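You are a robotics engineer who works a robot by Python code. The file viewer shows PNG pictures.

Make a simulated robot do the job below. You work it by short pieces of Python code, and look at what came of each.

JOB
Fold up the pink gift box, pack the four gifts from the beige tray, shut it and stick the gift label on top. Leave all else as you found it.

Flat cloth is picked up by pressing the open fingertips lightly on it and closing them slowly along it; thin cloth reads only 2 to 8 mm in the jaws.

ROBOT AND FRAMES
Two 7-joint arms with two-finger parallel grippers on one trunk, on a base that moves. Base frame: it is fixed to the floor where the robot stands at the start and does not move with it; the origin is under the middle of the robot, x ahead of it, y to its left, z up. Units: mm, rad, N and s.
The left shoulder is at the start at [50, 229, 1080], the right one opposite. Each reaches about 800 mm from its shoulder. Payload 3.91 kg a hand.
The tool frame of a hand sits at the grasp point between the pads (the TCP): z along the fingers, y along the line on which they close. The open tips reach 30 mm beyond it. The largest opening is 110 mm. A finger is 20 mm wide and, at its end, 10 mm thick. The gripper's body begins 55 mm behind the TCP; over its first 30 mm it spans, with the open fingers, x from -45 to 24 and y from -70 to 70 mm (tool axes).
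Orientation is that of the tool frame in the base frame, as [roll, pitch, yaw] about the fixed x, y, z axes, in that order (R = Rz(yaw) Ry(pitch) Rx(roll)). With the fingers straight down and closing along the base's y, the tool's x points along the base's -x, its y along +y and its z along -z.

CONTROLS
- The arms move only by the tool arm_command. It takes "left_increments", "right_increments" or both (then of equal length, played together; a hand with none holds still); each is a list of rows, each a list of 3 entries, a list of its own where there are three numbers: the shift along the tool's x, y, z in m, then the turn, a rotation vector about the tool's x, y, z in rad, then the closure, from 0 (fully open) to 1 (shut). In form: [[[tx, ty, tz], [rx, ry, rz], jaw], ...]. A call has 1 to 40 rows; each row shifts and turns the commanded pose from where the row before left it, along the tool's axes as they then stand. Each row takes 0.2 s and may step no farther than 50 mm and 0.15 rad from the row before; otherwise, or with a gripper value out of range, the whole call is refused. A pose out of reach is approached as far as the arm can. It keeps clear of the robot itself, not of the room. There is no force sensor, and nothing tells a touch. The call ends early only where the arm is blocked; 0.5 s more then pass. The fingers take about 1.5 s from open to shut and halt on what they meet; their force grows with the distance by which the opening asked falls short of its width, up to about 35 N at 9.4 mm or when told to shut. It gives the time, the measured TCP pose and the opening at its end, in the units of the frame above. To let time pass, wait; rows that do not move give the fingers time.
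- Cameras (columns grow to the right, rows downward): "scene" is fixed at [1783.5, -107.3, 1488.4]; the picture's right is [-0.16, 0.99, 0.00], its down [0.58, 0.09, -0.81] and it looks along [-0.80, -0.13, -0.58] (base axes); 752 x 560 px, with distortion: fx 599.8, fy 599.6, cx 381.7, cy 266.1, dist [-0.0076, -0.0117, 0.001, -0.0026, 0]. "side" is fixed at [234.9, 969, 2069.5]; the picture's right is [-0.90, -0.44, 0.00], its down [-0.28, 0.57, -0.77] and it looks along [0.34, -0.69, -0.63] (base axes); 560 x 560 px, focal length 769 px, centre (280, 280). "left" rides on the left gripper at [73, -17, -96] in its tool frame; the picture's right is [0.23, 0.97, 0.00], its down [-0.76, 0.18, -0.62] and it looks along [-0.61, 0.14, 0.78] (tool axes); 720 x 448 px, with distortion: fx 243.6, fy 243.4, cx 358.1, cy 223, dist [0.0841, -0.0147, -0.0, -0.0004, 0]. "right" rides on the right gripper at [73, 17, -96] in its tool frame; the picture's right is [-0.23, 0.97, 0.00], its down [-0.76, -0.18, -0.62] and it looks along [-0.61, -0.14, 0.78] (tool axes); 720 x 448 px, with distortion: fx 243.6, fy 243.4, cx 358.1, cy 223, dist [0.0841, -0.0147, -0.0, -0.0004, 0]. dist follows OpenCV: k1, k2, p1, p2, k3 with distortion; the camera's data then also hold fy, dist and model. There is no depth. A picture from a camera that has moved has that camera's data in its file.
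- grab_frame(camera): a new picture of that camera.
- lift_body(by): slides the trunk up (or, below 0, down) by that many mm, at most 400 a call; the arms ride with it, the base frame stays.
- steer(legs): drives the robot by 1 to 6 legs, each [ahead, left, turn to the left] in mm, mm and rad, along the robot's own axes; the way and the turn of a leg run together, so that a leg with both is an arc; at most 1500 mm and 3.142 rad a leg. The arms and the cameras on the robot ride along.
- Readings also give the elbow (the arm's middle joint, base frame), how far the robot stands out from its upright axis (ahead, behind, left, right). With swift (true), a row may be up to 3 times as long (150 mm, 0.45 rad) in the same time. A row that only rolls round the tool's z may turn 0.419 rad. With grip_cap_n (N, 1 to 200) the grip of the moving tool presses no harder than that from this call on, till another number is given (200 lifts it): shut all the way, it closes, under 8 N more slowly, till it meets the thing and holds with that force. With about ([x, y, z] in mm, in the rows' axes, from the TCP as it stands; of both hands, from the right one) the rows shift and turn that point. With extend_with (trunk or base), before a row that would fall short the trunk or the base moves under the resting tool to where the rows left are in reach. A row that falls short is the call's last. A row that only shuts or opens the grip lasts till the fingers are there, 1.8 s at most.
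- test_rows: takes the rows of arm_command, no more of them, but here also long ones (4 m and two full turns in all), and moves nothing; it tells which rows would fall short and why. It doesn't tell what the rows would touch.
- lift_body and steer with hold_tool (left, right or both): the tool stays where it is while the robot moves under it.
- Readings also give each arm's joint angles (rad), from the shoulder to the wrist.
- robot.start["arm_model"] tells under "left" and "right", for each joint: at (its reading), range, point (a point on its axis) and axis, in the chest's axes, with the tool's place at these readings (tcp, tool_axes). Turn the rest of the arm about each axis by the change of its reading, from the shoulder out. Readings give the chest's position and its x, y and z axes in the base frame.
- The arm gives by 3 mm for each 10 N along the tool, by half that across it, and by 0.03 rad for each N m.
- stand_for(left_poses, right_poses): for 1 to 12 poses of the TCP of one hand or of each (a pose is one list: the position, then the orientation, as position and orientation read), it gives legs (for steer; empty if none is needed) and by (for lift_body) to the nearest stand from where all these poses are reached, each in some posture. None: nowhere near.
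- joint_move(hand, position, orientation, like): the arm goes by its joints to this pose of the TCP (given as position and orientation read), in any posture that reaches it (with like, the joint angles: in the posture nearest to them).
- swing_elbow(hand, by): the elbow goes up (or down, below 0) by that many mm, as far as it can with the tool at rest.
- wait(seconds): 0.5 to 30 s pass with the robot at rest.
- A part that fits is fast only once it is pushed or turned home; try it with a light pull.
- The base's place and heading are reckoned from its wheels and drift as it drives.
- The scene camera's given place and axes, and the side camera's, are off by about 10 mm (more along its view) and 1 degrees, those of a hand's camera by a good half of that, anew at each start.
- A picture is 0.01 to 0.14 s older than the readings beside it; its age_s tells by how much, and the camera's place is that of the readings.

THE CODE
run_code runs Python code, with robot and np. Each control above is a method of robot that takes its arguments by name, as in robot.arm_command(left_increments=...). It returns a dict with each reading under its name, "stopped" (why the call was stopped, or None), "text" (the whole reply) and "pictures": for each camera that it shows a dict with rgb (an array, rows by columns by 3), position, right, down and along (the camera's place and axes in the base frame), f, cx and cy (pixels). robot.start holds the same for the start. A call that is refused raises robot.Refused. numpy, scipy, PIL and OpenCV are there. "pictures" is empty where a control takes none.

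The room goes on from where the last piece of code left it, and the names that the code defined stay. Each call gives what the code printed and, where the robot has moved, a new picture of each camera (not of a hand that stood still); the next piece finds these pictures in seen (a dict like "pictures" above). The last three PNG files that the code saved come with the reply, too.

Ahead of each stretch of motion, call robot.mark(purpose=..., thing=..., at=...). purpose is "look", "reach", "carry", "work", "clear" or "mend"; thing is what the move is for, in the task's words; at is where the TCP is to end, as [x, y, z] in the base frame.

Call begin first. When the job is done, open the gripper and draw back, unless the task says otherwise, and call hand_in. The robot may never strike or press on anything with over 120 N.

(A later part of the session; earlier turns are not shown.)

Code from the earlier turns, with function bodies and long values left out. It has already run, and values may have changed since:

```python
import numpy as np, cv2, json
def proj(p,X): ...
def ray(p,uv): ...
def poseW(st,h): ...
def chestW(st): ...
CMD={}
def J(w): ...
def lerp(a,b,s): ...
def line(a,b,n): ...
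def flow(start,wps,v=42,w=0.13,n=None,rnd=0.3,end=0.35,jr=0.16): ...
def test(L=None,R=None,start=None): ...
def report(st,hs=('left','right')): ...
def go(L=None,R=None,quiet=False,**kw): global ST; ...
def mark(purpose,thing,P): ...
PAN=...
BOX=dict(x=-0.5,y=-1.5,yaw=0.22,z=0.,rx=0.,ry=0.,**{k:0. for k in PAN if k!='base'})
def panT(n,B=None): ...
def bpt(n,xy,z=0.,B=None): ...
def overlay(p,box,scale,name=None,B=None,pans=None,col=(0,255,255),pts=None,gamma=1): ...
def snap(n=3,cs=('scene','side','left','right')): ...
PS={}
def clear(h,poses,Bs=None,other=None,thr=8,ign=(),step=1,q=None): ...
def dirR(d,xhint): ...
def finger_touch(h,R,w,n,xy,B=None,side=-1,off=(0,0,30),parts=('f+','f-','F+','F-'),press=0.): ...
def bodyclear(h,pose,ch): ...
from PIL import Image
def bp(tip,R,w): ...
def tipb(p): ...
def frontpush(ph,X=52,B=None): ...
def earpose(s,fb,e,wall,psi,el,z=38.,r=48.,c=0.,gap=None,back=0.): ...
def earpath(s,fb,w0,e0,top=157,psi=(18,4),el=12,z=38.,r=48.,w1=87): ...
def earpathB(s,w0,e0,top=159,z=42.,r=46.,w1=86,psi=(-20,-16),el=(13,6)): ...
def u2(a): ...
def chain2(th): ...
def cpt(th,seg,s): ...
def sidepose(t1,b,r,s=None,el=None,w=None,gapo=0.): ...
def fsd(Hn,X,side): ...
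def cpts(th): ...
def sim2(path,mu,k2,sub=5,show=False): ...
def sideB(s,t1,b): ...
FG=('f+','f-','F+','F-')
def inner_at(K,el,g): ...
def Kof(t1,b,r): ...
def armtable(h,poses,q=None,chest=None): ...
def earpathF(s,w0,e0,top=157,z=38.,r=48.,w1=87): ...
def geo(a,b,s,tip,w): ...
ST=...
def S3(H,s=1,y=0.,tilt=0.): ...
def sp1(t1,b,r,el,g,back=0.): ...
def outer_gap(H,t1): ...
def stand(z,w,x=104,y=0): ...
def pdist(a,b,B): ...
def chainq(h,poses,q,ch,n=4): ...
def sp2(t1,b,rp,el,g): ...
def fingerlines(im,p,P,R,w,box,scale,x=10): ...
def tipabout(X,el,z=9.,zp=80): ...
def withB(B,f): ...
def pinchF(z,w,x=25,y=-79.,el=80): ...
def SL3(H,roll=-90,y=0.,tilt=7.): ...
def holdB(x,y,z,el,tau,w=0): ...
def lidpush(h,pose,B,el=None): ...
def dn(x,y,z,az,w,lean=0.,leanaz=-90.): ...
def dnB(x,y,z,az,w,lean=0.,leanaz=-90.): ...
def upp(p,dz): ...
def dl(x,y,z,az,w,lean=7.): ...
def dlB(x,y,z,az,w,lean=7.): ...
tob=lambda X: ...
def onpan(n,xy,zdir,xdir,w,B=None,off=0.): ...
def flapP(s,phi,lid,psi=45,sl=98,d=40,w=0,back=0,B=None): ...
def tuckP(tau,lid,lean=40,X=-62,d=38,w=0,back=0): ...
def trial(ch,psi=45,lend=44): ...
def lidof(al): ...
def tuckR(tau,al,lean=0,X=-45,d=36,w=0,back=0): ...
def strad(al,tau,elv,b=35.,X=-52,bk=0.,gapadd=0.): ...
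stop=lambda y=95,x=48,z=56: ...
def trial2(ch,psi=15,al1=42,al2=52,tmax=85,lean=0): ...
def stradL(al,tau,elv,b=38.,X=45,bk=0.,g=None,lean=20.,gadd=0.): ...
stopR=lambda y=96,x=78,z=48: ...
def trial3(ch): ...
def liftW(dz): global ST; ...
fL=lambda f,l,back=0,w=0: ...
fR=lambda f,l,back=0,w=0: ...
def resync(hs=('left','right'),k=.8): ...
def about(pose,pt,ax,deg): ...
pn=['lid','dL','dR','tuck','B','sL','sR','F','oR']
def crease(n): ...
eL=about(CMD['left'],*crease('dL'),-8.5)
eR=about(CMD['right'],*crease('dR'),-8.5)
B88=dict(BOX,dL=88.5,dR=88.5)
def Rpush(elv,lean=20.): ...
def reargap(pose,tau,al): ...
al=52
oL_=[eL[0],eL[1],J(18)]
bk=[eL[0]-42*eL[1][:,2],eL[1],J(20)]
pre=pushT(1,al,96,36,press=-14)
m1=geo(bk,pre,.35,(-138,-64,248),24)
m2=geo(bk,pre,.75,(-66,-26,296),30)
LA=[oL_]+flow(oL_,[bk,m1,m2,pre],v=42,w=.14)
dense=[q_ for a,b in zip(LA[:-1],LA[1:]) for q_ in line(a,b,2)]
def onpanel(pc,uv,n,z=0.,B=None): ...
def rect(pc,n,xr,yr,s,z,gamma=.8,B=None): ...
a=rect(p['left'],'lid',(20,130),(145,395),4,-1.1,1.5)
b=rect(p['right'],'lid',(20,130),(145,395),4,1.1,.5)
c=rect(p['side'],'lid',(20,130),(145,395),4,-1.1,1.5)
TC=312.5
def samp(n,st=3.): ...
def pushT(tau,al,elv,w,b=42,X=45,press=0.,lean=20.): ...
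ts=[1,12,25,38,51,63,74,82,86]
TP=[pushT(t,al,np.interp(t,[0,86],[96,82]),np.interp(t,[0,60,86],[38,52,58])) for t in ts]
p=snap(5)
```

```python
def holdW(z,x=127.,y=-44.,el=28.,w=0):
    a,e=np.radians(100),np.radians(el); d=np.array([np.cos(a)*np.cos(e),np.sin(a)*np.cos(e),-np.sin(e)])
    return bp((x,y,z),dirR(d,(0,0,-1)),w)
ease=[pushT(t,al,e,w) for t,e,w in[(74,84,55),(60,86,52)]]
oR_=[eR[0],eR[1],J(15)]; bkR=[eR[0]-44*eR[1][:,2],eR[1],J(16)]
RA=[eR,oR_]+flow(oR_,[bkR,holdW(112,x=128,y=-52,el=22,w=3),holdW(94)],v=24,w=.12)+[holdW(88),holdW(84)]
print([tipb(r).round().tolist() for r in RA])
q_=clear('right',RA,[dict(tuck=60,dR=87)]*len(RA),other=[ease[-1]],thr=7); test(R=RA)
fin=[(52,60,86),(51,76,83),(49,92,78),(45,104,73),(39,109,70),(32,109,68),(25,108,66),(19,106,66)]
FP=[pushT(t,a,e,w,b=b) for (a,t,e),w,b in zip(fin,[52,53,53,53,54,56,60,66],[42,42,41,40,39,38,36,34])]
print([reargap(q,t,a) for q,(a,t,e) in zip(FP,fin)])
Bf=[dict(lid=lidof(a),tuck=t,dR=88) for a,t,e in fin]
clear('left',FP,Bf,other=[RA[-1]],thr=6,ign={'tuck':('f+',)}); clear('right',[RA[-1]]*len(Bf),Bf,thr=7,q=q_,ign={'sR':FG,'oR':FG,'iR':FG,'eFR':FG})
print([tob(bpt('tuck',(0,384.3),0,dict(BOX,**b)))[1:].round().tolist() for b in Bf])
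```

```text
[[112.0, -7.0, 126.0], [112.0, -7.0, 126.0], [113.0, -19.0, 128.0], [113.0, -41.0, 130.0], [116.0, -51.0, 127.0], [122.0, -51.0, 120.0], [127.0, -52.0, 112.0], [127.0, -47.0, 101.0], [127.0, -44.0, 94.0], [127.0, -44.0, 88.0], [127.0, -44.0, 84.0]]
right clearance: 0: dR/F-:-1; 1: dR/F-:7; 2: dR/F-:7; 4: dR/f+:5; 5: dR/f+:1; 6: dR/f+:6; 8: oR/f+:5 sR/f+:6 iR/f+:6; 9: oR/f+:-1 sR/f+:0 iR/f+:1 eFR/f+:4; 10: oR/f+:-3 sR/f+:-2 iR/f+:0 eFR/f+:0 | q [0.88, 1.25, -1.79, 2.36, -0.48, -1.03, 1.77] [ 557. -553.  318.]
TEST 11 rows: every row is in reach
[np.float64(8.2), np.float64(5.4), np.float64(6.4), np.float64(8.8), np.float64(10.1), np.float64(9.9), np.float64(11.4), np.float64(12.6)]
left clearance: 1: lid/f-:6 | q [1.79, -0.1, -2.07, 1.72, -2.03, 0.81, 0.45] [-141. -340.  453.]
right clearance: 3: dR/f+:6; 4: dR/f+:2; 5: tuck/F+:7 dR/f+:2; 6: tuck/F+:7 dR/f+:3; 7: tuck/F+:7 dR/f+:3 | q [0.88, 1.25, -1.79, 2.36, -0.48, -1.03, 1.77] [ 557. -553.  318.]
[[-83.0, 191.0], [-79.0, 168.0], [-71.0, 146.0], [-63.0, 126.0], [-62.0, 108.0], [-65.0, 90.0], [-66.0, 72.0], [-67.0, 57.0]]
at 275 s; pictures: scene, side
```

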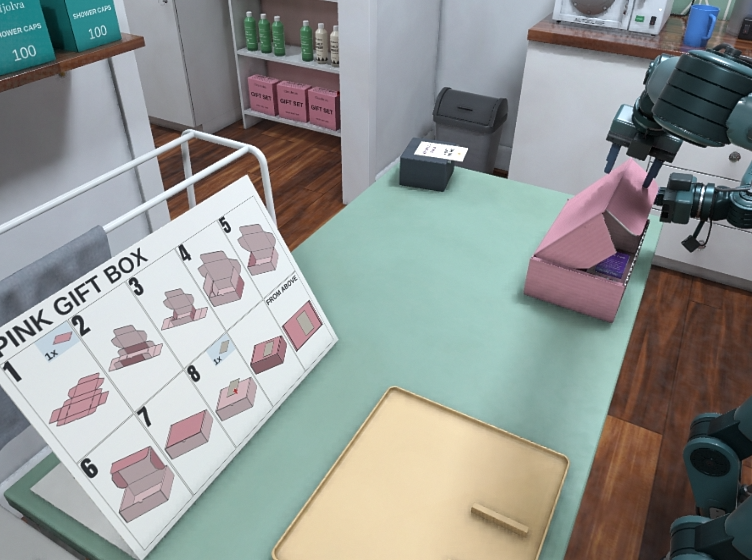

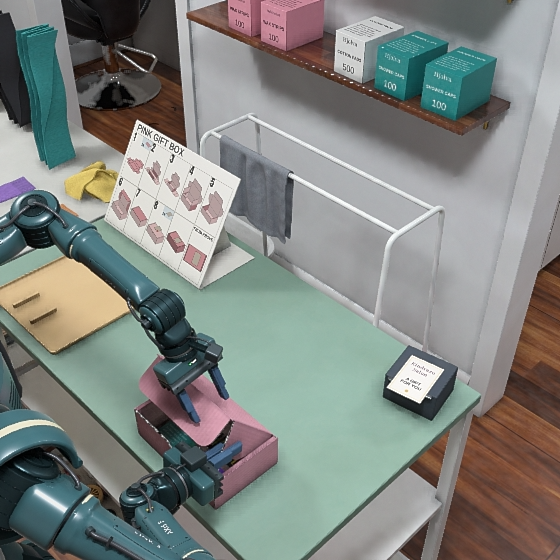

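```python
bkR=[eR[0]-57*eR[1][:,2],eR[1],J(16)]
hw=lambda z,**k: holdW(z,**dict(dict(x=126.,y=-66.),**k))
RA=[eR,oR_]+flow(oR_,[bkR,hw(114,x=127,y=-70,el=21,w=3),hw(95)],v=26,w=.12)+[hw(88),hw(83.5)]
q_=clear('right',RA,[dict(tuck=60,dR=87)]*len(RA),other=[ease[-1]],thr=7); clear('right',[RA[-1]]*len(Bf),Bf,thr=7,q=q_,ign={'sR':FG,'oR':FG,'iR':FG,'eFR':FG}); test(R=RA)
print(bodyclear('right',RA[5],chestW(ST)),bodyclear('right',RA[-1],chestW(ST)))
ST=robot.wait(seconds=1.0)
mark('reach','right wall of the pink gift box, to hold it',RA[-1][0])
go(L=ease,R=[eR]+RA)
BOX.update(tuck=60,dR=87)
p=snap(5)
overlay(p['side'],(120,330,300,520),5,'a.png',gamma=.8,pans=pn)
overlay(p['scene'],(500,100,700,340),4,'b.png',gamma=.8,pans=pn)
overlay(p['left'],(100,0,670,320),2,'c.png',gamma=.8,pans=pn); print(tipb([*poseW(ST,'right'),0]))
```

```text
right clearance: 0: dR/F-:-1; 1: dR/F-:7; 2: dR/F-:7; 8: oR/f+:6; 9: F/f+:4 oR/f+:-1 sR/f+:0 iR/f+:0 eFR/f+:3; 10: F/f+:0 oR/f+:-4 sR/f+:-3 iR/f+:-1 eFR/f+:-1 | q [0.83, 1.27, -1.81, 2.41, -0.55, -1.08, 1.78] [ 559. -561.  318.]
right clearance: 0: F/f+:0; 1: F/f+:0; 2: F/f+:0; 3: F/f+:0; 4: F/f+:0; 5: F/f+:0 dR/f+:5; 6: F/f+:0 dR/f+:6; 7: F/f+:0 dR/f+:6 | q [0.83, 1.27, -1.81, 2.41, -0.55, -1.08, 1.78] [ 559. -561.  318.]
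TEST 11 rows: every row is in reach
63 89
NOTE [] {"left joints allow a turn about the tool's z of": [2.793, -3.84], "right joints allow a turn about the tool's z of": [1.222, -5.061]}
left tcp [ 182.4 -267.1  230. ] err [-0.9  0.   0.1] fk-err [ 0.3 -0.7 -0.5] rot [ 0.3 -0.3 -0. ] w 51.6 q [1.79, 0.01, -1.78, 1.5, -1.35, 1.02, -0.14] elb [-173. -336.  459.]
right tcp [ 267.9 -329.3  101.9] err [-1.3 -0.4  3.6] fk-err [-0.5 -0.9  3.1] rot [0.2 0.  0.1] w 0.3 q [0.83, 1.27, -1.8, 2.42, -0.56, -1.08, 1.78] elb [ 558. -563.  318.]
t 279.1 chest [  40.1 -690.7  395.5] stopped None
[124.7 -66.4  87.2]
at 279 s; pictures: scene, right, left, side, a.png, b.png, c.png
```

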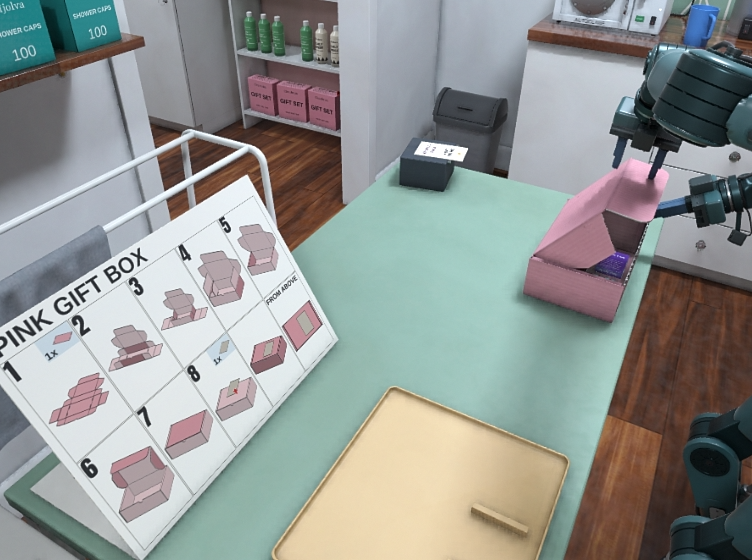

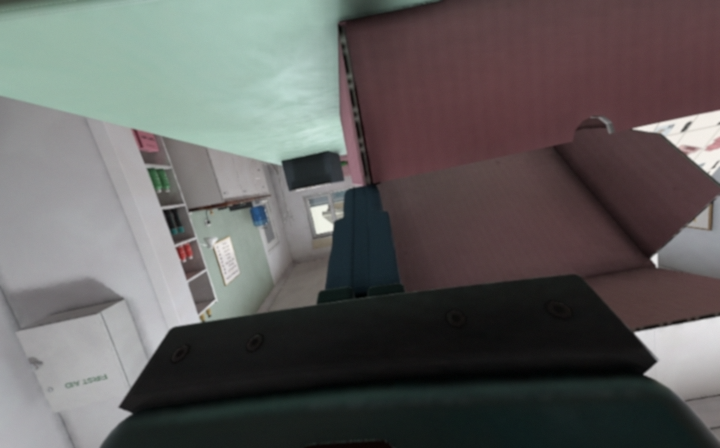

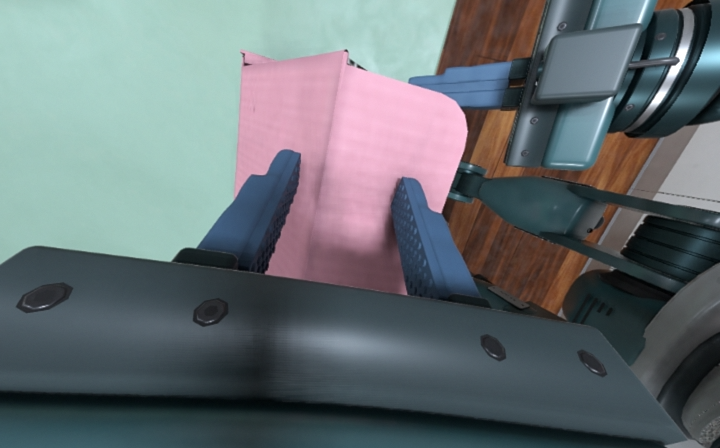

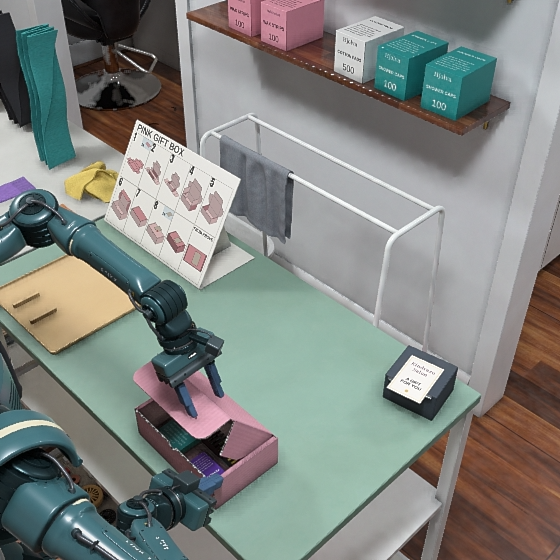

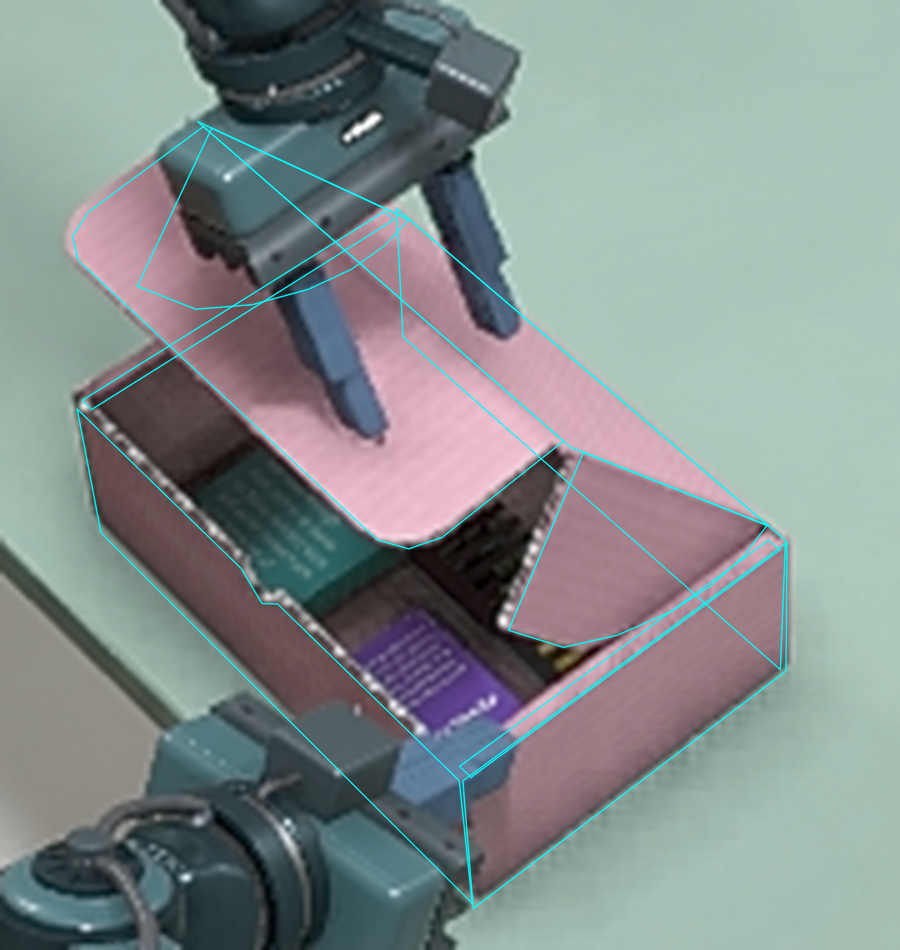

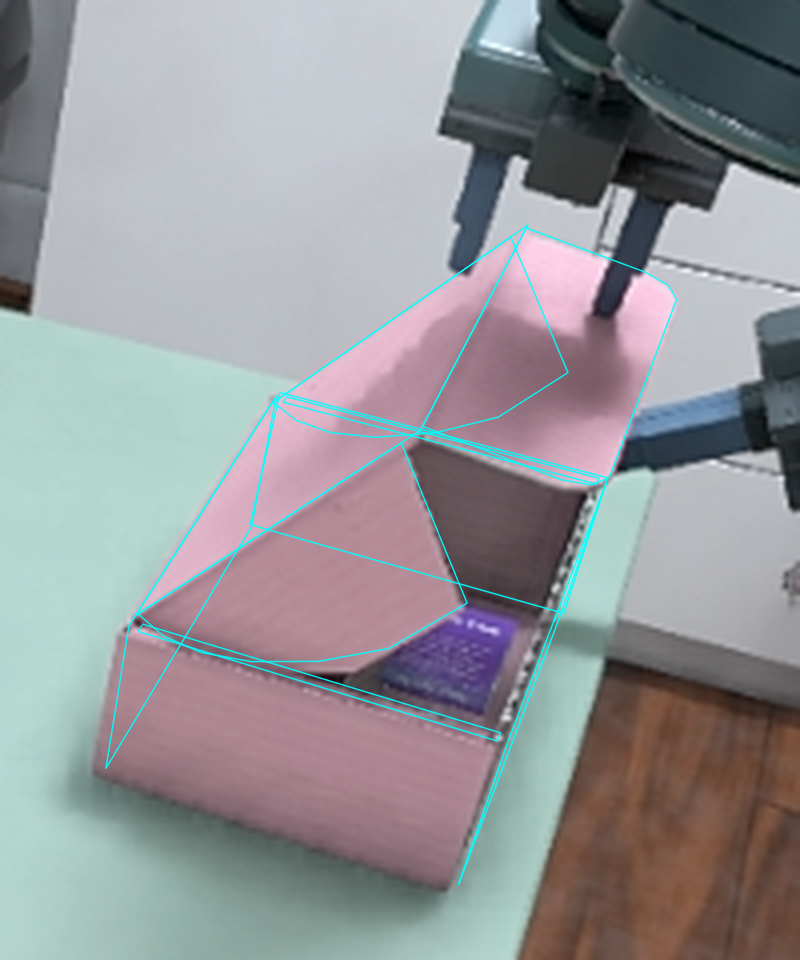

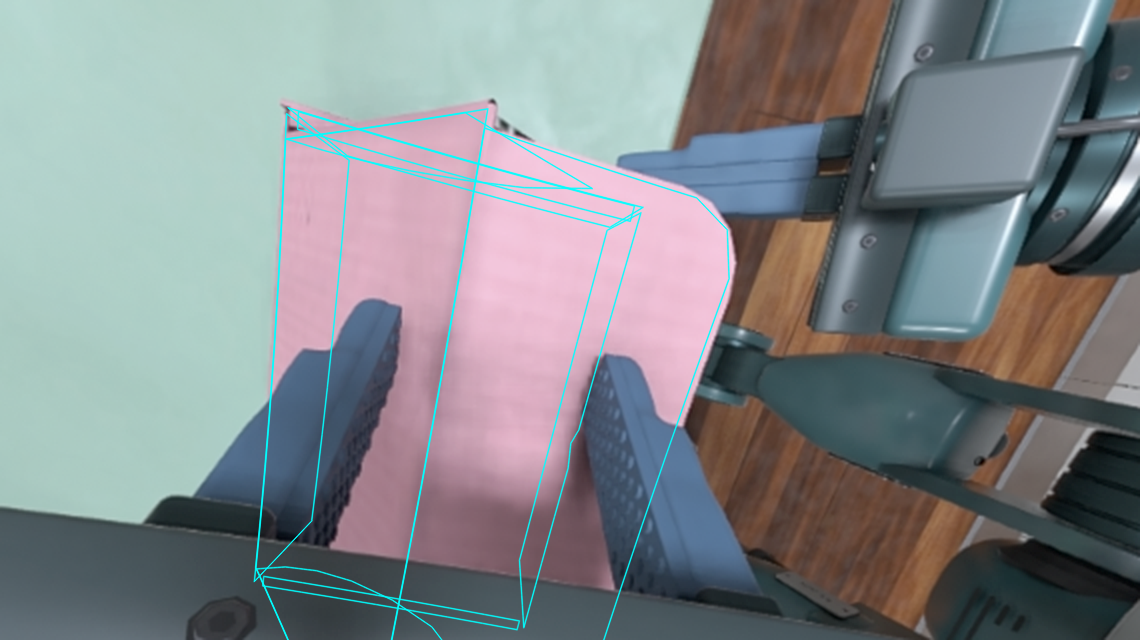

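```python
FP=[pushT(t,a,e,w,b=b) for (a,t,e),w,b in zip(fin,[52,52,50,47,45,47,49,53],[42,42,41,40,39,38,36,34])]
print([reargap(q,t,a) for q,(a,t,e) in zip(FP,fin)])
rows=[lerp(FP[0],FP[1],.55),FP[1],FP[2],FP[3],FP[4],lerp(FP[4],FP[5],.6)]
mark('work','tuck flap of the pink gift box',FP[-1][0])
go(L=rows,R=[hw(82)])
BOX.update(lid=lidof(35),tuck=109,dR=87.5,dL=87.5)
p=snap(5)
overlay(p['side'],(120,330,300,520),5,'a.png',gamma=.8,pans=pn)
overlay(p['scene'],(500,140,700,340),4.5,'b.png',gamma=.8,pans=pn)
overlay(p['left'],(100,0,670,320),2,'c.png',gamma=.8,pans=pn); print(tipb([*poseW(ST,'right'),0]))
```

```text
[np.float64(8.2), np.float64(4.6), np.float64(3.8), np.float64(3.5), np.float64(2.4), np.float64(2.8), np.float64(3.2), np.float64(3.9)]
NOTE [] {"left joints allow a turn about the tool's z of": [3.316, -3.491], "right joints allow a turn about the tool's z of": [1.222, -5.061]}
left tcp [ 184.3 -283.1  168.4] err [ 1.2 -0.8 -0.5] fk-err [ 0.  -0.3 -0.7] rot [-0.1 -0.3 -0.4] w 47.5 q [1.83, -0.06, -2.01, 1.71, -1.88, 0.81, 0.33] elb [-154. -341.  470.]
right tcp [ 268.  -329.2  101.6] err [-1.2 -0.4  4.8] fk-err [-1.5 -0.1  4.1] rot [0.5 0.2 0.1] w 0.3 q [0.82, 1.27, -1.8, 2.4, -0.57, -1.08, 1.79] elb [ 557. -563.  321.]
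t 280.9 chest [  38.5 -690.3  398.9] stopped None
[124.7 -66.3  87.1]
at 281 s; pictures: scene, left, side, a.png, b.png, c.png
```

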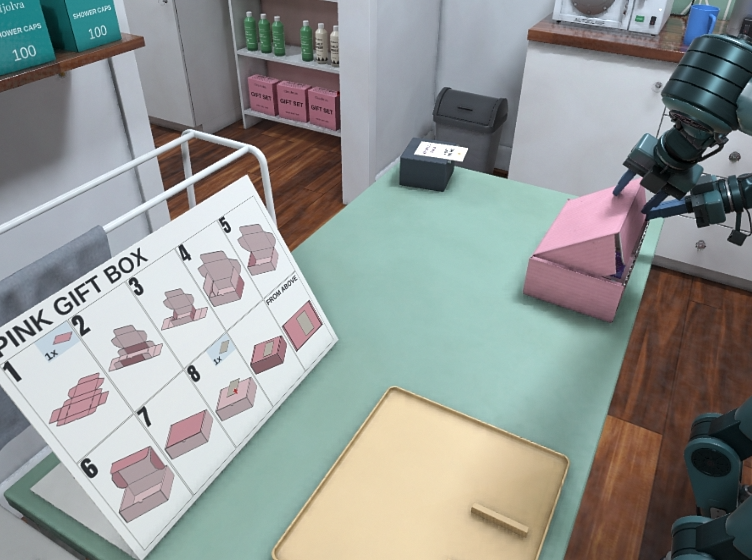

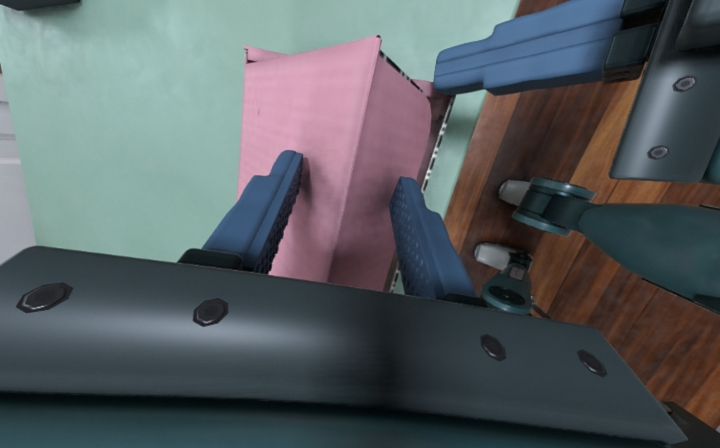

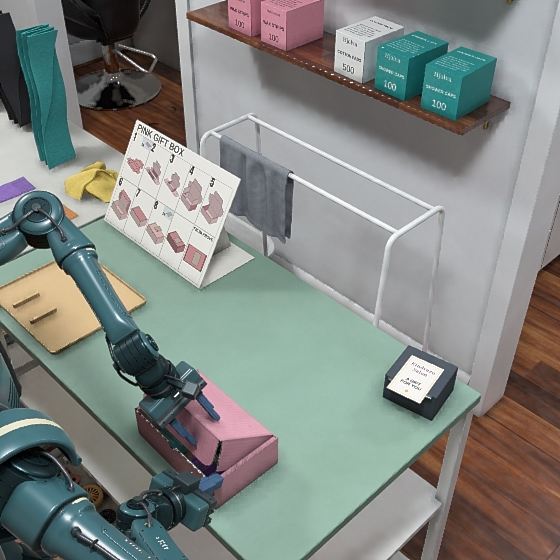

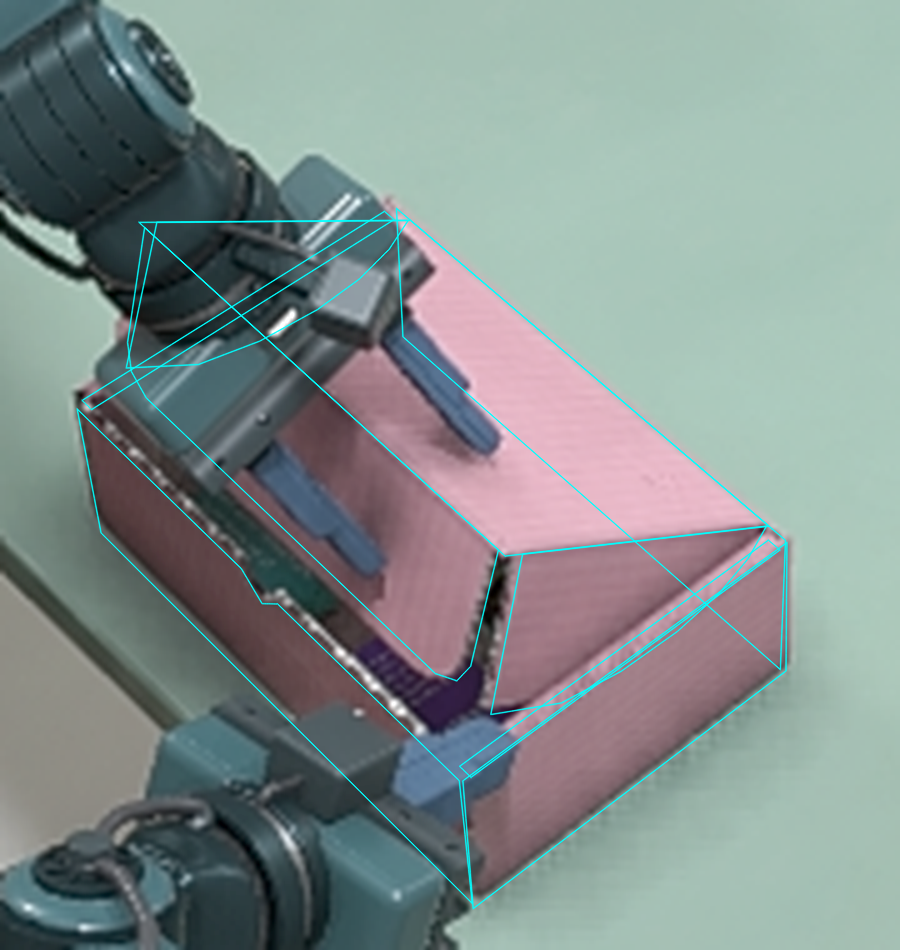

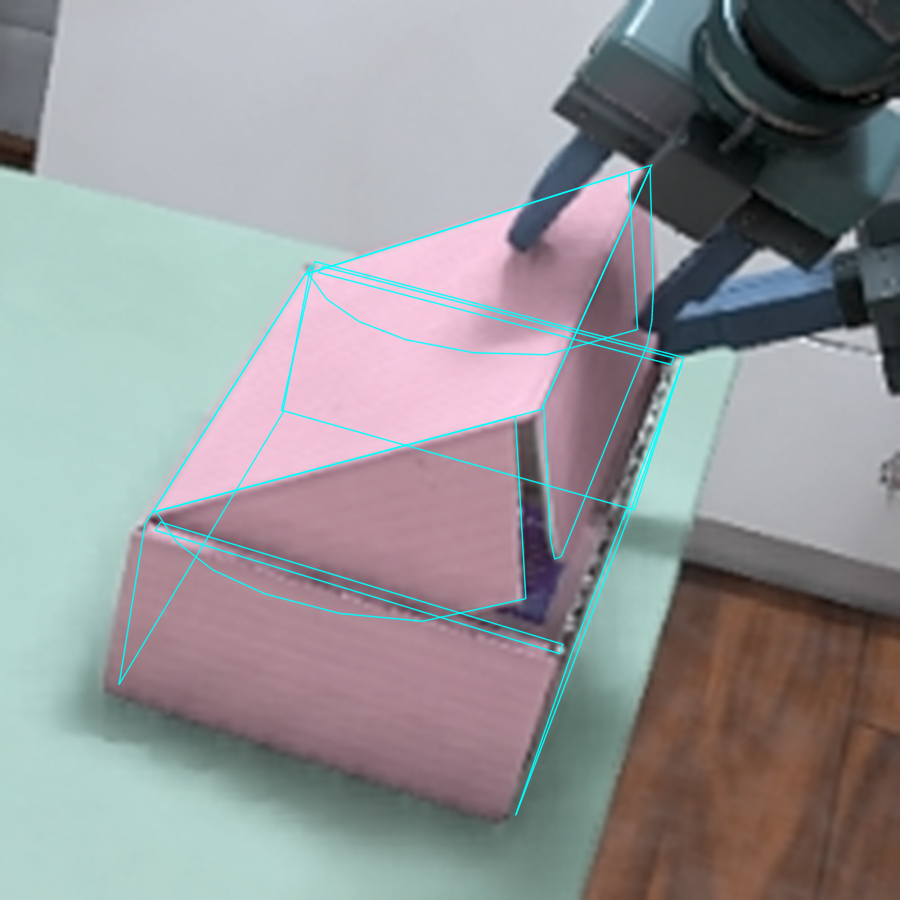

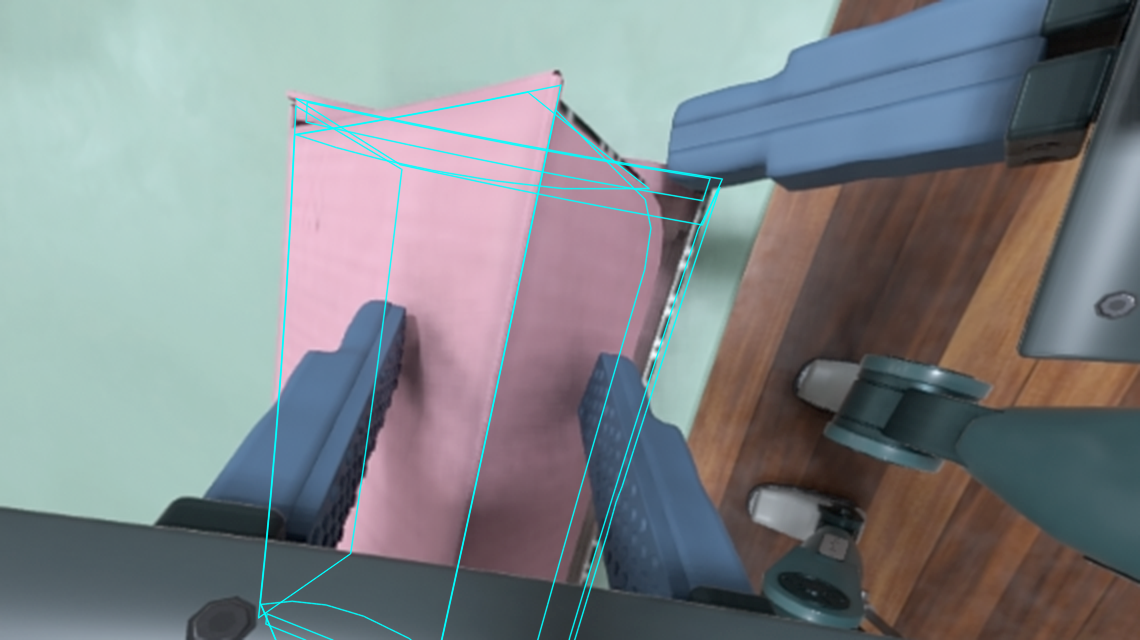

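```python
SN=snap()
overlay(SN['scene'],(330,130,560,330),4,'a.png',pans=['lid','tuck','F'] if 'F' in PAN else ['lid','tuck'])
overlay(SN['left'],(0,0,720,448),1.6,'b.png',pans=['lid','tuck'])
overlay(SN['right'],(0,0,720,448),1.6,'c.png',pans=['lid','tuck'])
print(list(PAN.keys()))
for k in PAN: print(k, PAN[k][0], np.round(np.array(PAN[k][3]),1).tolist() if k in('lid','tuck','F','B','base') else '')
```

```text
['base', 'F', 'B', 'lid', 'tuck', 'oR', 'sR', 'iR', 'eFR', 'eBR', 'dR', 'oL', 'sL', 'iL', 'eFL', 'eBL', 'dL']
base None [[-122.0, -79.0], [122.0, -79.0], [122.0, 79.0], [-122.0, 79.0]]
F base [[-120.0, -79.0], [-120.0, -156.6], [-11.4, -156.6], [0.0, -146.0], [11.4, -156.6], [120.0, -156.6], [120.0, -79.0]]
B base [[-120.0, 79.0], [-120.0, 157.0], [120.0, 157.0], [120.0, 79.0]]
lid B [[-110.5, 157.0], [-110.5, 312.5], [110.5, 312.5], [110.5, 157.0]]
tuck lid [[-106.8, 312.5], [-106.0, 368.0], [-101.0, 379.0], [-90.0, 384.3], [90.0, 384.3], [101.0, 379.0], [106.0, 368.0], [106.8, 312.5]]
oR base 
sR oR 
iR sR 
eFR F 
eBR B 
dR lid 
oL base 
sL oL 
iL sL 
eFL F 
eBL B 
dL lid
at 281 s; pictures: a.png, b.png, c.png
```

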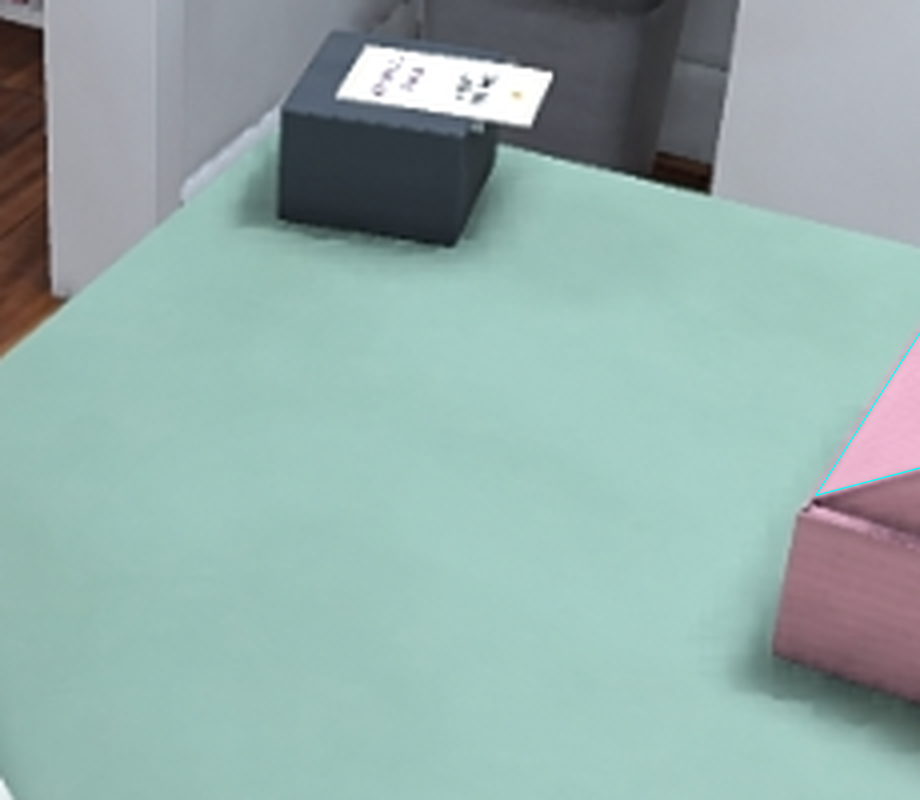

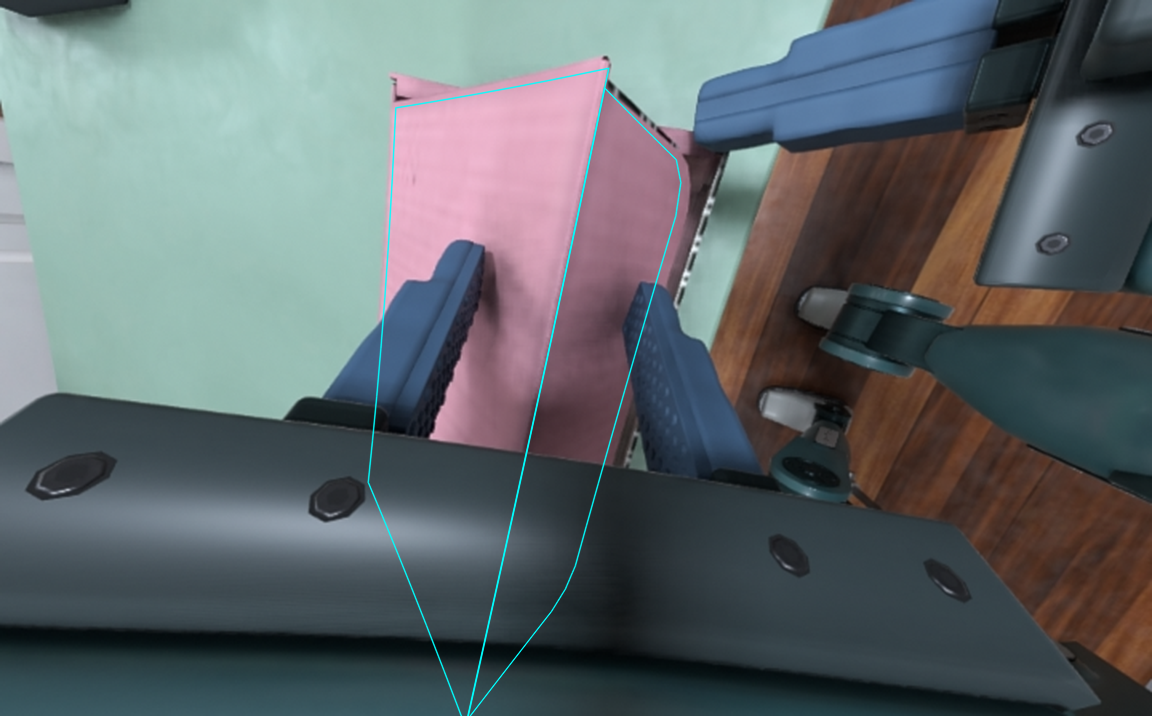

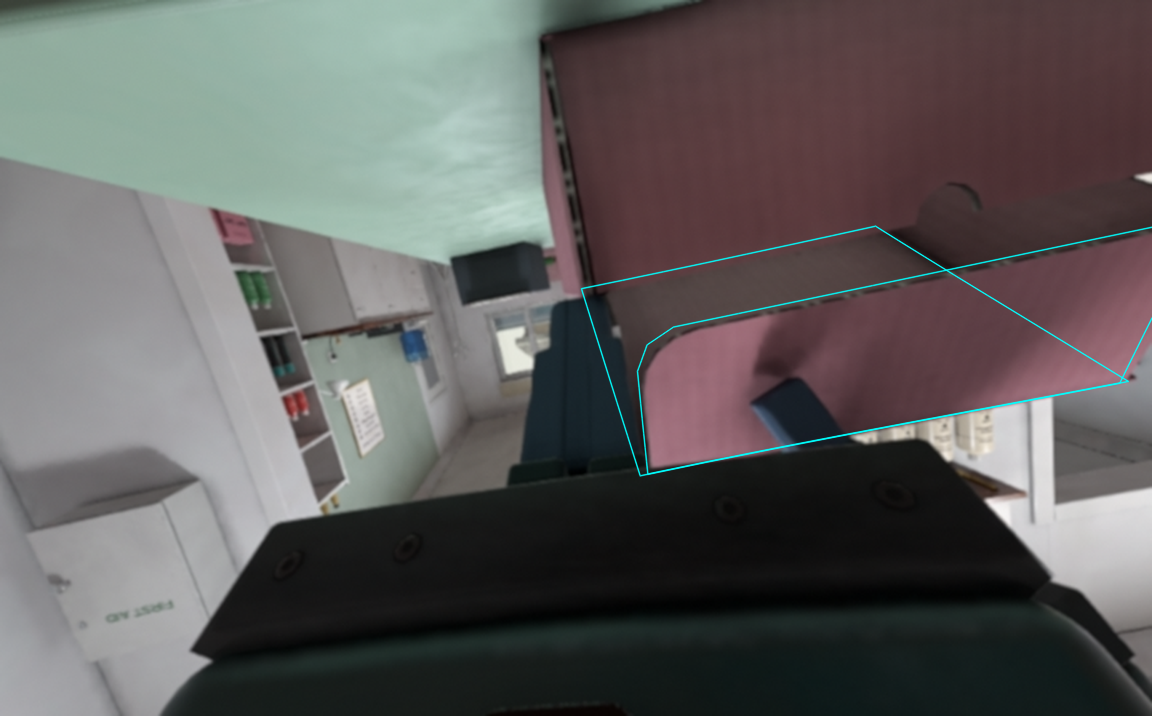

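```python
print(np.round(np.array(PAN['dR'][3]),1).tolist())
print(FG)
```

```text
[[110.5, 158.5], [125.0, 161.0], [140.0, 170.0], [155.0, 186.0], [170.0, 211.0], [180.5, 240.0], [180.5, 279.9], [110.5, 303.0]]
('f+', 'f-', 'F+', 'F-')
at 281 s; pictures: none, as the robot has not moved
```

```python
def ftips(p):
    w=110*(1-p[2]); return [np.round(tob(p[0]+p[1]@[-10,s*(w/2+1.2),30]),1).tolist() for s in(1,-1)]
for i in (5,6,7): print(i,fin[i],ftips(FP[i]),reargap(FP[i],fin[i][1],fin[i][0]))
def tucktip(al,tau):
    R,t=panT('tuck',dict(BOX,lid=lidof(al),tuck=tau)); return np.round(tob(R@[0,384.3,0]+t),1),np.round(tob(R@[0,312.5,0]+t),1)
for al,tau in[(35,106),(32,106),(28,106),(25,105),(19,103),(19,99),(12,95),(6,92),(0,90)]: print(al,tau,tucktip(al,tau))
def pressL(al,elv,w,d=28,X=45,press=0.,lean=20.):
    return finger_touch('left',Rpush(elv,lean),w,'lid',(X,TC-d),dict(BOX,lid=lidof(al),tuck=95),off=(-10,-(w/2+1.2),30),parts=('f-','F-'),press=press)
for al,elv,w,d in[(19,66,53,30),(15,70,62,30),(9,76,66,30),(4,82,68,30),(0,86,68,30)]:
    p=pressL(al,elv,w,d); print(al,np.round(p[0],1),ftips(p))
for i in(5,6,7):
    R,t=panT('lid',dict(BOX,lid=lidof(fin[i][0]))); w=110*(1-FP[i][2]); print(R.T@(FP[i][0]+FP[i][1]@[-10,-(w/2+1.2),30]-t))
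```

```text
5 (32, 109, 68) [[42.8, -58.5, 123.6], [43.3, -12.7, 142.1]] 2.8
6 (25, 108, 66) [[42.7, -63.4, 108.1], [43.3, -16.5, 129.0]] 3.2
7 (19, 106, 66) [[42.7, -66.9, 94.7], [43.3, -16.3, 117.2]] 3.9
35 106 (array([ -2.3, -67.2,  99.3]), array([ -2. , -43.9, 167.2]))
32 106 (array([ -2.3, -68.1,  91.3]), array([ -2.1, -48.4, 160.4]))
28 106 (array([ -2.3, -68.7,  80.7]), array([ -2.2, -53.8, 151. ]))
25 105 (array([ -2.4, -69.9,  73. ]), array([ -2.2, -57.4, 143.7]))
19 103 (array([ -2.4, -71. ,  57.2]), array([ -2.3, -63.5, 128.6]))
19 99 (array([ -2.4, -76. ,  57.9]), array([ -2.3, -63.5, 128.6]))
12 95 (array([ -2.4, -77.3,  39. ]), array([ -2.3, -68.6, 110.3]))
6 92 (array([ -2.4, -76.1,  22.6]), array([ -2.4, -71.1,  94.2]))
0 90 (array([ -2.4, -72. ,   6.2]), array([ -2.4, -72. ,  78. ]))
19 [ 182.8 -311.   138.2] [[42.5, -85.9, 97.3], [43.1, -35.3, 119.9]]
15 [ 182.8 -316.6  130.9] [[42.3, -98.5, 89.5], [43.0, -38.0, 111.5]]
9 [ 182.8 -319.2  121.8] [[42.2, -107.2, 82.1], [43.0, -40.8, 98.7]]
4 [ 182.8 -318.9  114.9] [[42.1, -111.9, 78.0], [43.0, -42.1, 87.8]]
0 [ 182.8 -317.4  108.8] [[42.1, -112.7, 74.2], [43.0, -42.5, 79.1]]
[ 45.  272.1  -3.7]
[ 45.  268.7  -4.2]
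[ 45.  263.7  -4.8]
at 281 s; pictures: none, as the robot has not moved
```

```python
p5=pushT(109,32,68,47,press=1.0); p6=pushT(108,25,66,49,press=1.2); p7=pushT(106,22.5,66,51,press=1.2)
L=flow(CMD['left'],[p5,p6,p7],v=9,w=.05)
print(len(L)); clear('left',[p7],[dict(lid=lidof(22.5),tuck=106)],other=[CMD['right']],thr=5)
mark('work','lid of the gift box',p7[0]); go(L)
BOX.update(lid=lidof(22.5),tuck=106)
SN=snap()
overlay(SN['left'],(180,0,560,300),3,'b.png',pans=['lid','tuck'])
overlay(SN['right'],(300,0,720,320),2.8,'c.png',pans=['lid','tuck'],gamma=.7)
overlay(SN['scene'],(510,170,700,360),5,'a.png',pans=[])
```

```text
6
left clearance: 0: lid/f-:-2 tuck/f+:-1 | q [1.78, -0.11, -2.08, 1.73, -2.06, 0.82, 0.48] [-140. -339.  454.]
NOTE [] {"left joints allow a turn about the tool's z of": [1.745, -3.491]}
left tcp [ 183.8 -293.   136.1] err [ 0.8 -1.7 -0.1] fk-err [ 0.6 -1.   0. ] rot [ 0.2 -0.4 -0.1] w 51.7 q [1.78, -0.1, -2.08, 1.74, -2.07, 0.82, 0.49] elb [-140. -337.  453.]
t 282.6 chest [  39.  -690.1  397.4] stopped None
at 283 s; pictures: scene, left, side, b.png, c.png, a.png
```

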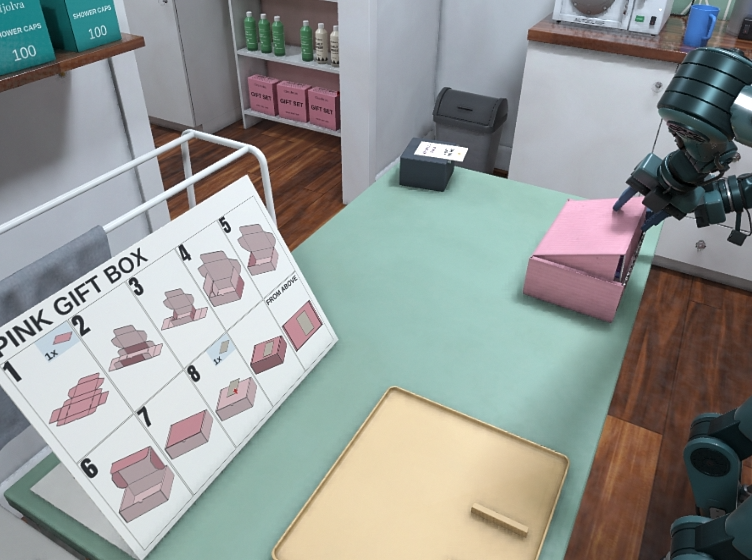

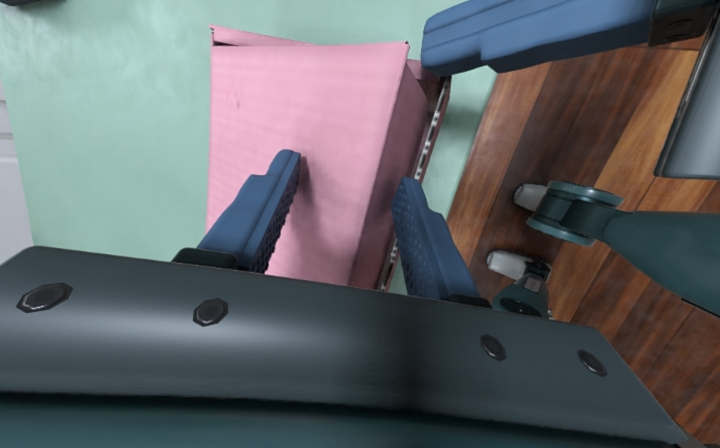

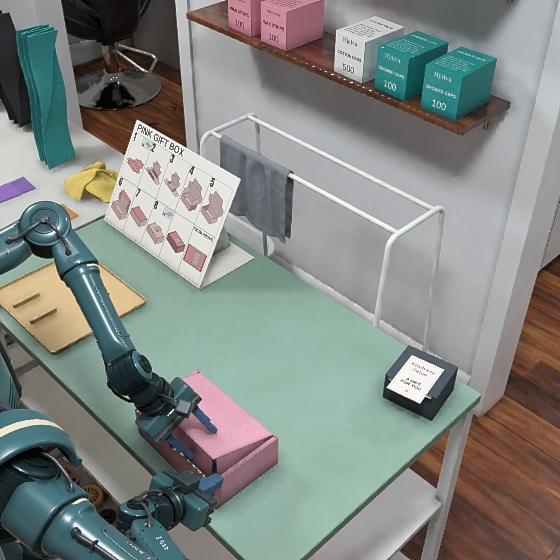

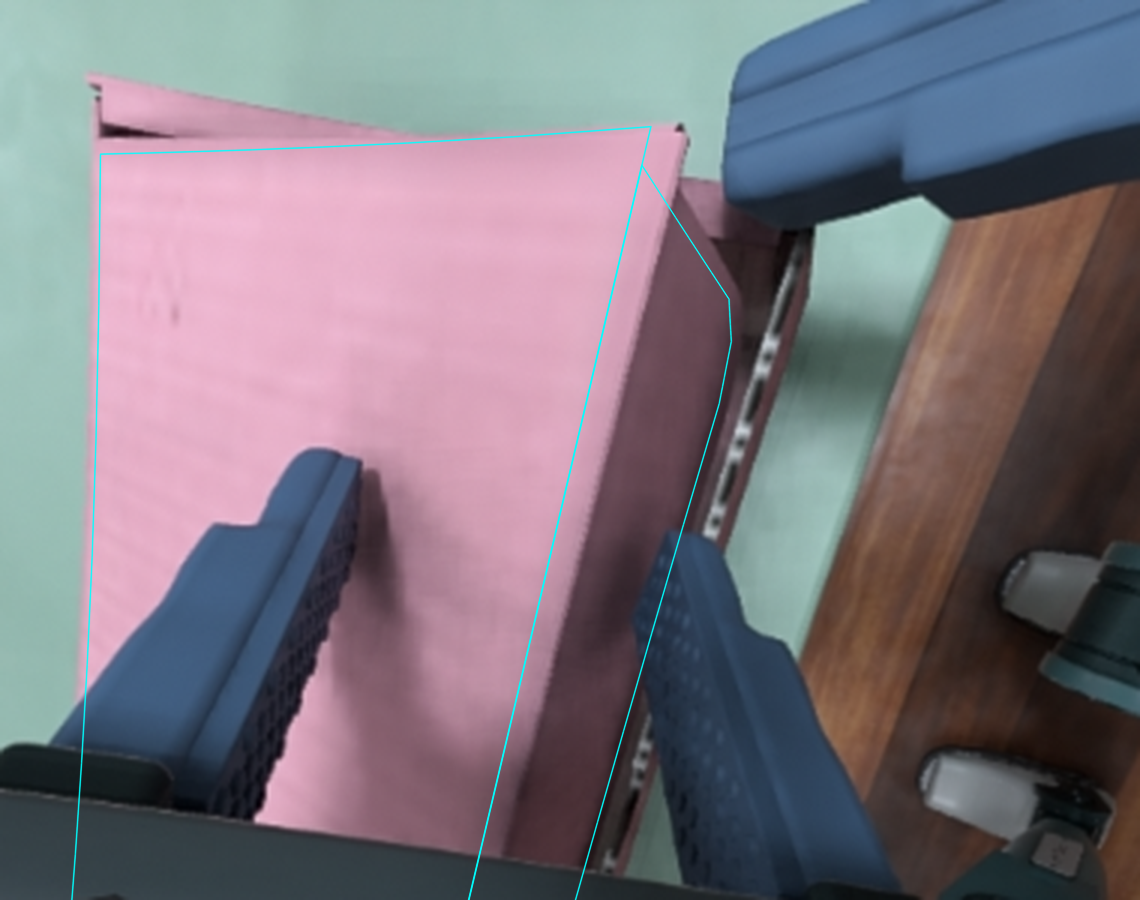

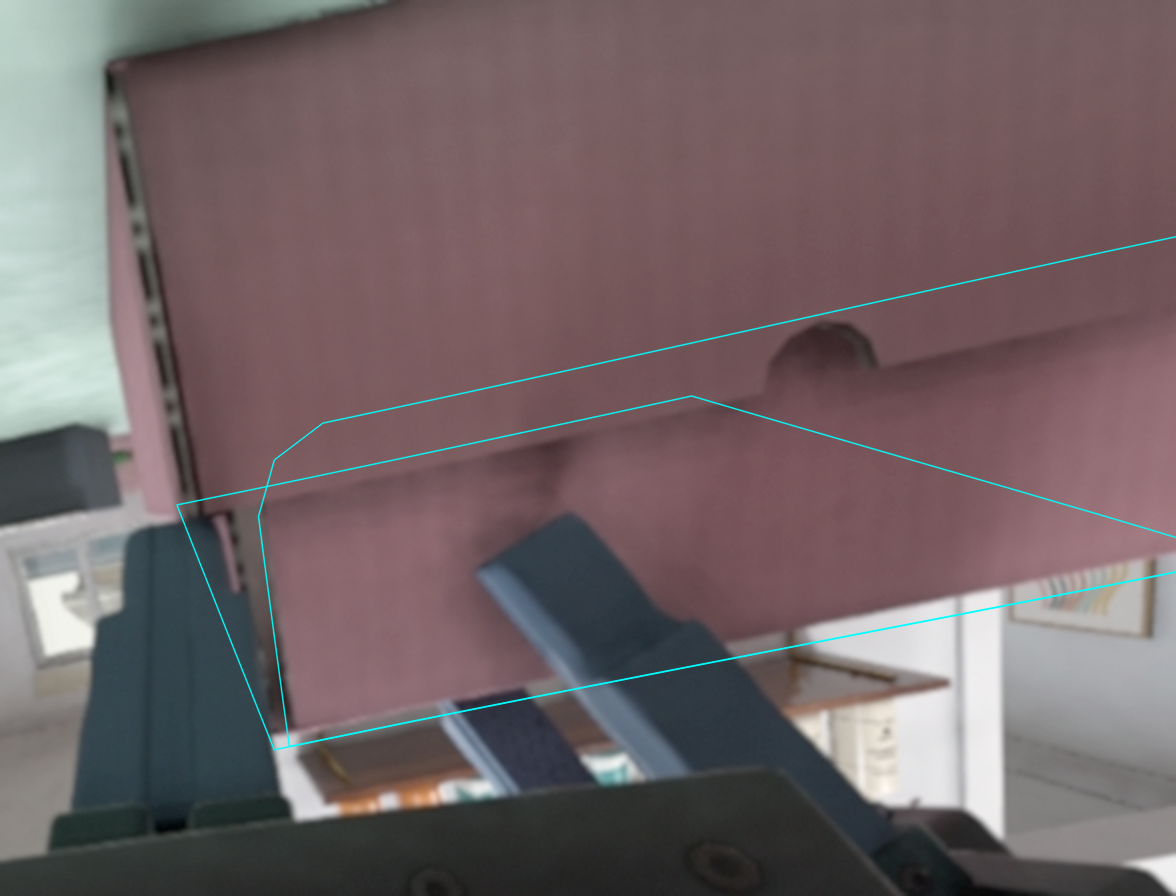

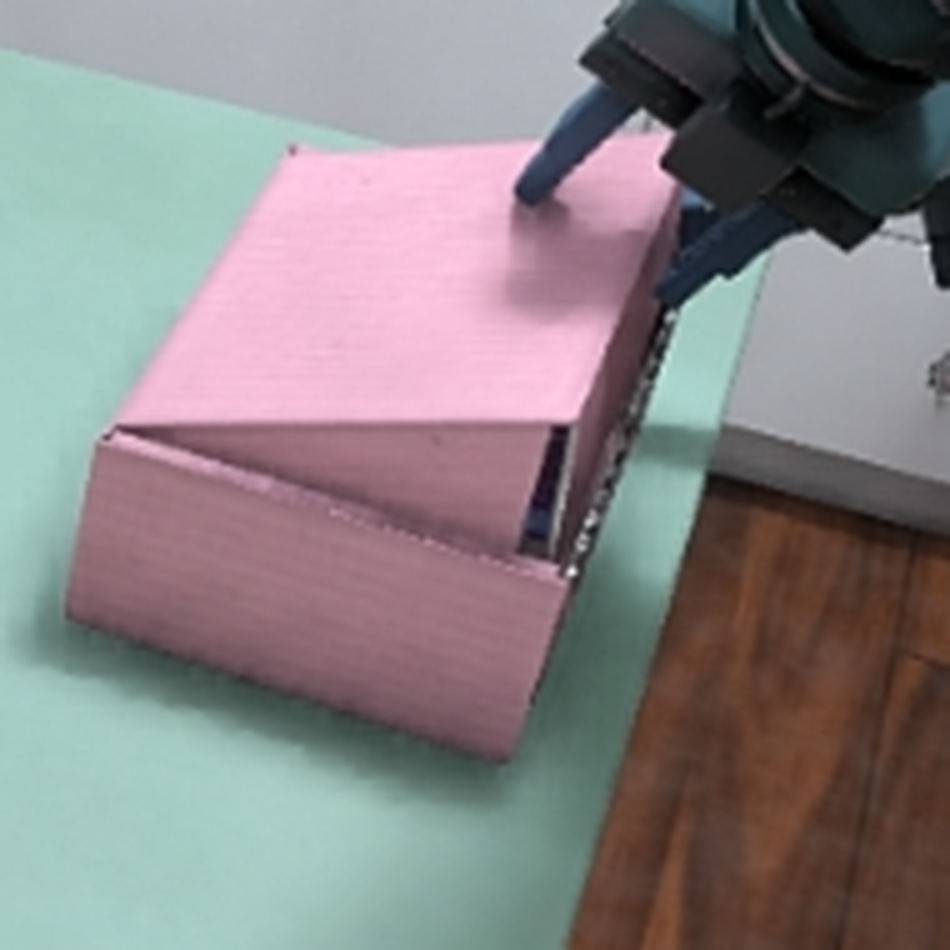

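```python
wp=[pressL(18,67,60,47),pressL(11,74,68,45),pressL(3.5,80,68,43)]
L=flow(CMD['left'],wp,v=9,w=.06)
for p in L: print(ftips(p))
clear('left',L,[dict(lid=lidof(0),tuck=90)]*len(L),other=[CMD['right']],thr=5)
```

```text
[[42.6, -70.8, 92.2], [43.3, -18.1, 115.2]]
[[42.5, -79.6, 87.0], [43.2, -20.7, 110.7]]
[[42.4, -86.3, 83.7], [43.2, -22.9, 105.5]]
[[42.4, -92.4, 80.6], [43.2, -25.2, 99.9]]
[[42.3, -95.8, 77.2], [43.2, -27.2, 93.1]]
[[42.3, -97.6, 74.9], [43.1, -28.5, 88.4]]
[[42.3, -98.6, 73.7], [43.1, -29.2, 85.9]]
left clearance: ok | q [1.7, -0.08, -2.06, 1.64, -1.74, 0.75, 0.22] [-148. -334.  429.]
at 283 s; pictures: none, as the robot has not moved
```

```python
mark('work','lid of the gift box',wp[-1][0]); go(L)
BOX.update(lid=lidof(3.5),tuck=90)
SN=snap()
overlay(SN['left'],(180,0,560,300),3,'b.png',pans=['lid'])
overlay(SN['side'],(120,360,300,520),5.5,'c.png',pans=[])
overlay(SN['scene'],(510,170,700,360),5,'a.png',pans=[])
```

```text
NOTE [] {"left joints allow a turn about the tool's z of": [3.142, -3.491]}
left tcp [ 182.7 -306.1  111.2] err [-0.2  0.8 -0.4] fk-err [-0.6  0.4 -0.9] rot [ 0.3 -0.3  0.4] w 68.5 q [1.71, -0.08, -2.06, 1.64, -1.74, 0.74, 0.23] elb [-147. -332.  428.]
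t 284.3 chest [  38.1 -690.5  395.9] stopped None
at 284 s; pictures: scene, left, side, b.png, c.png, a.png
```

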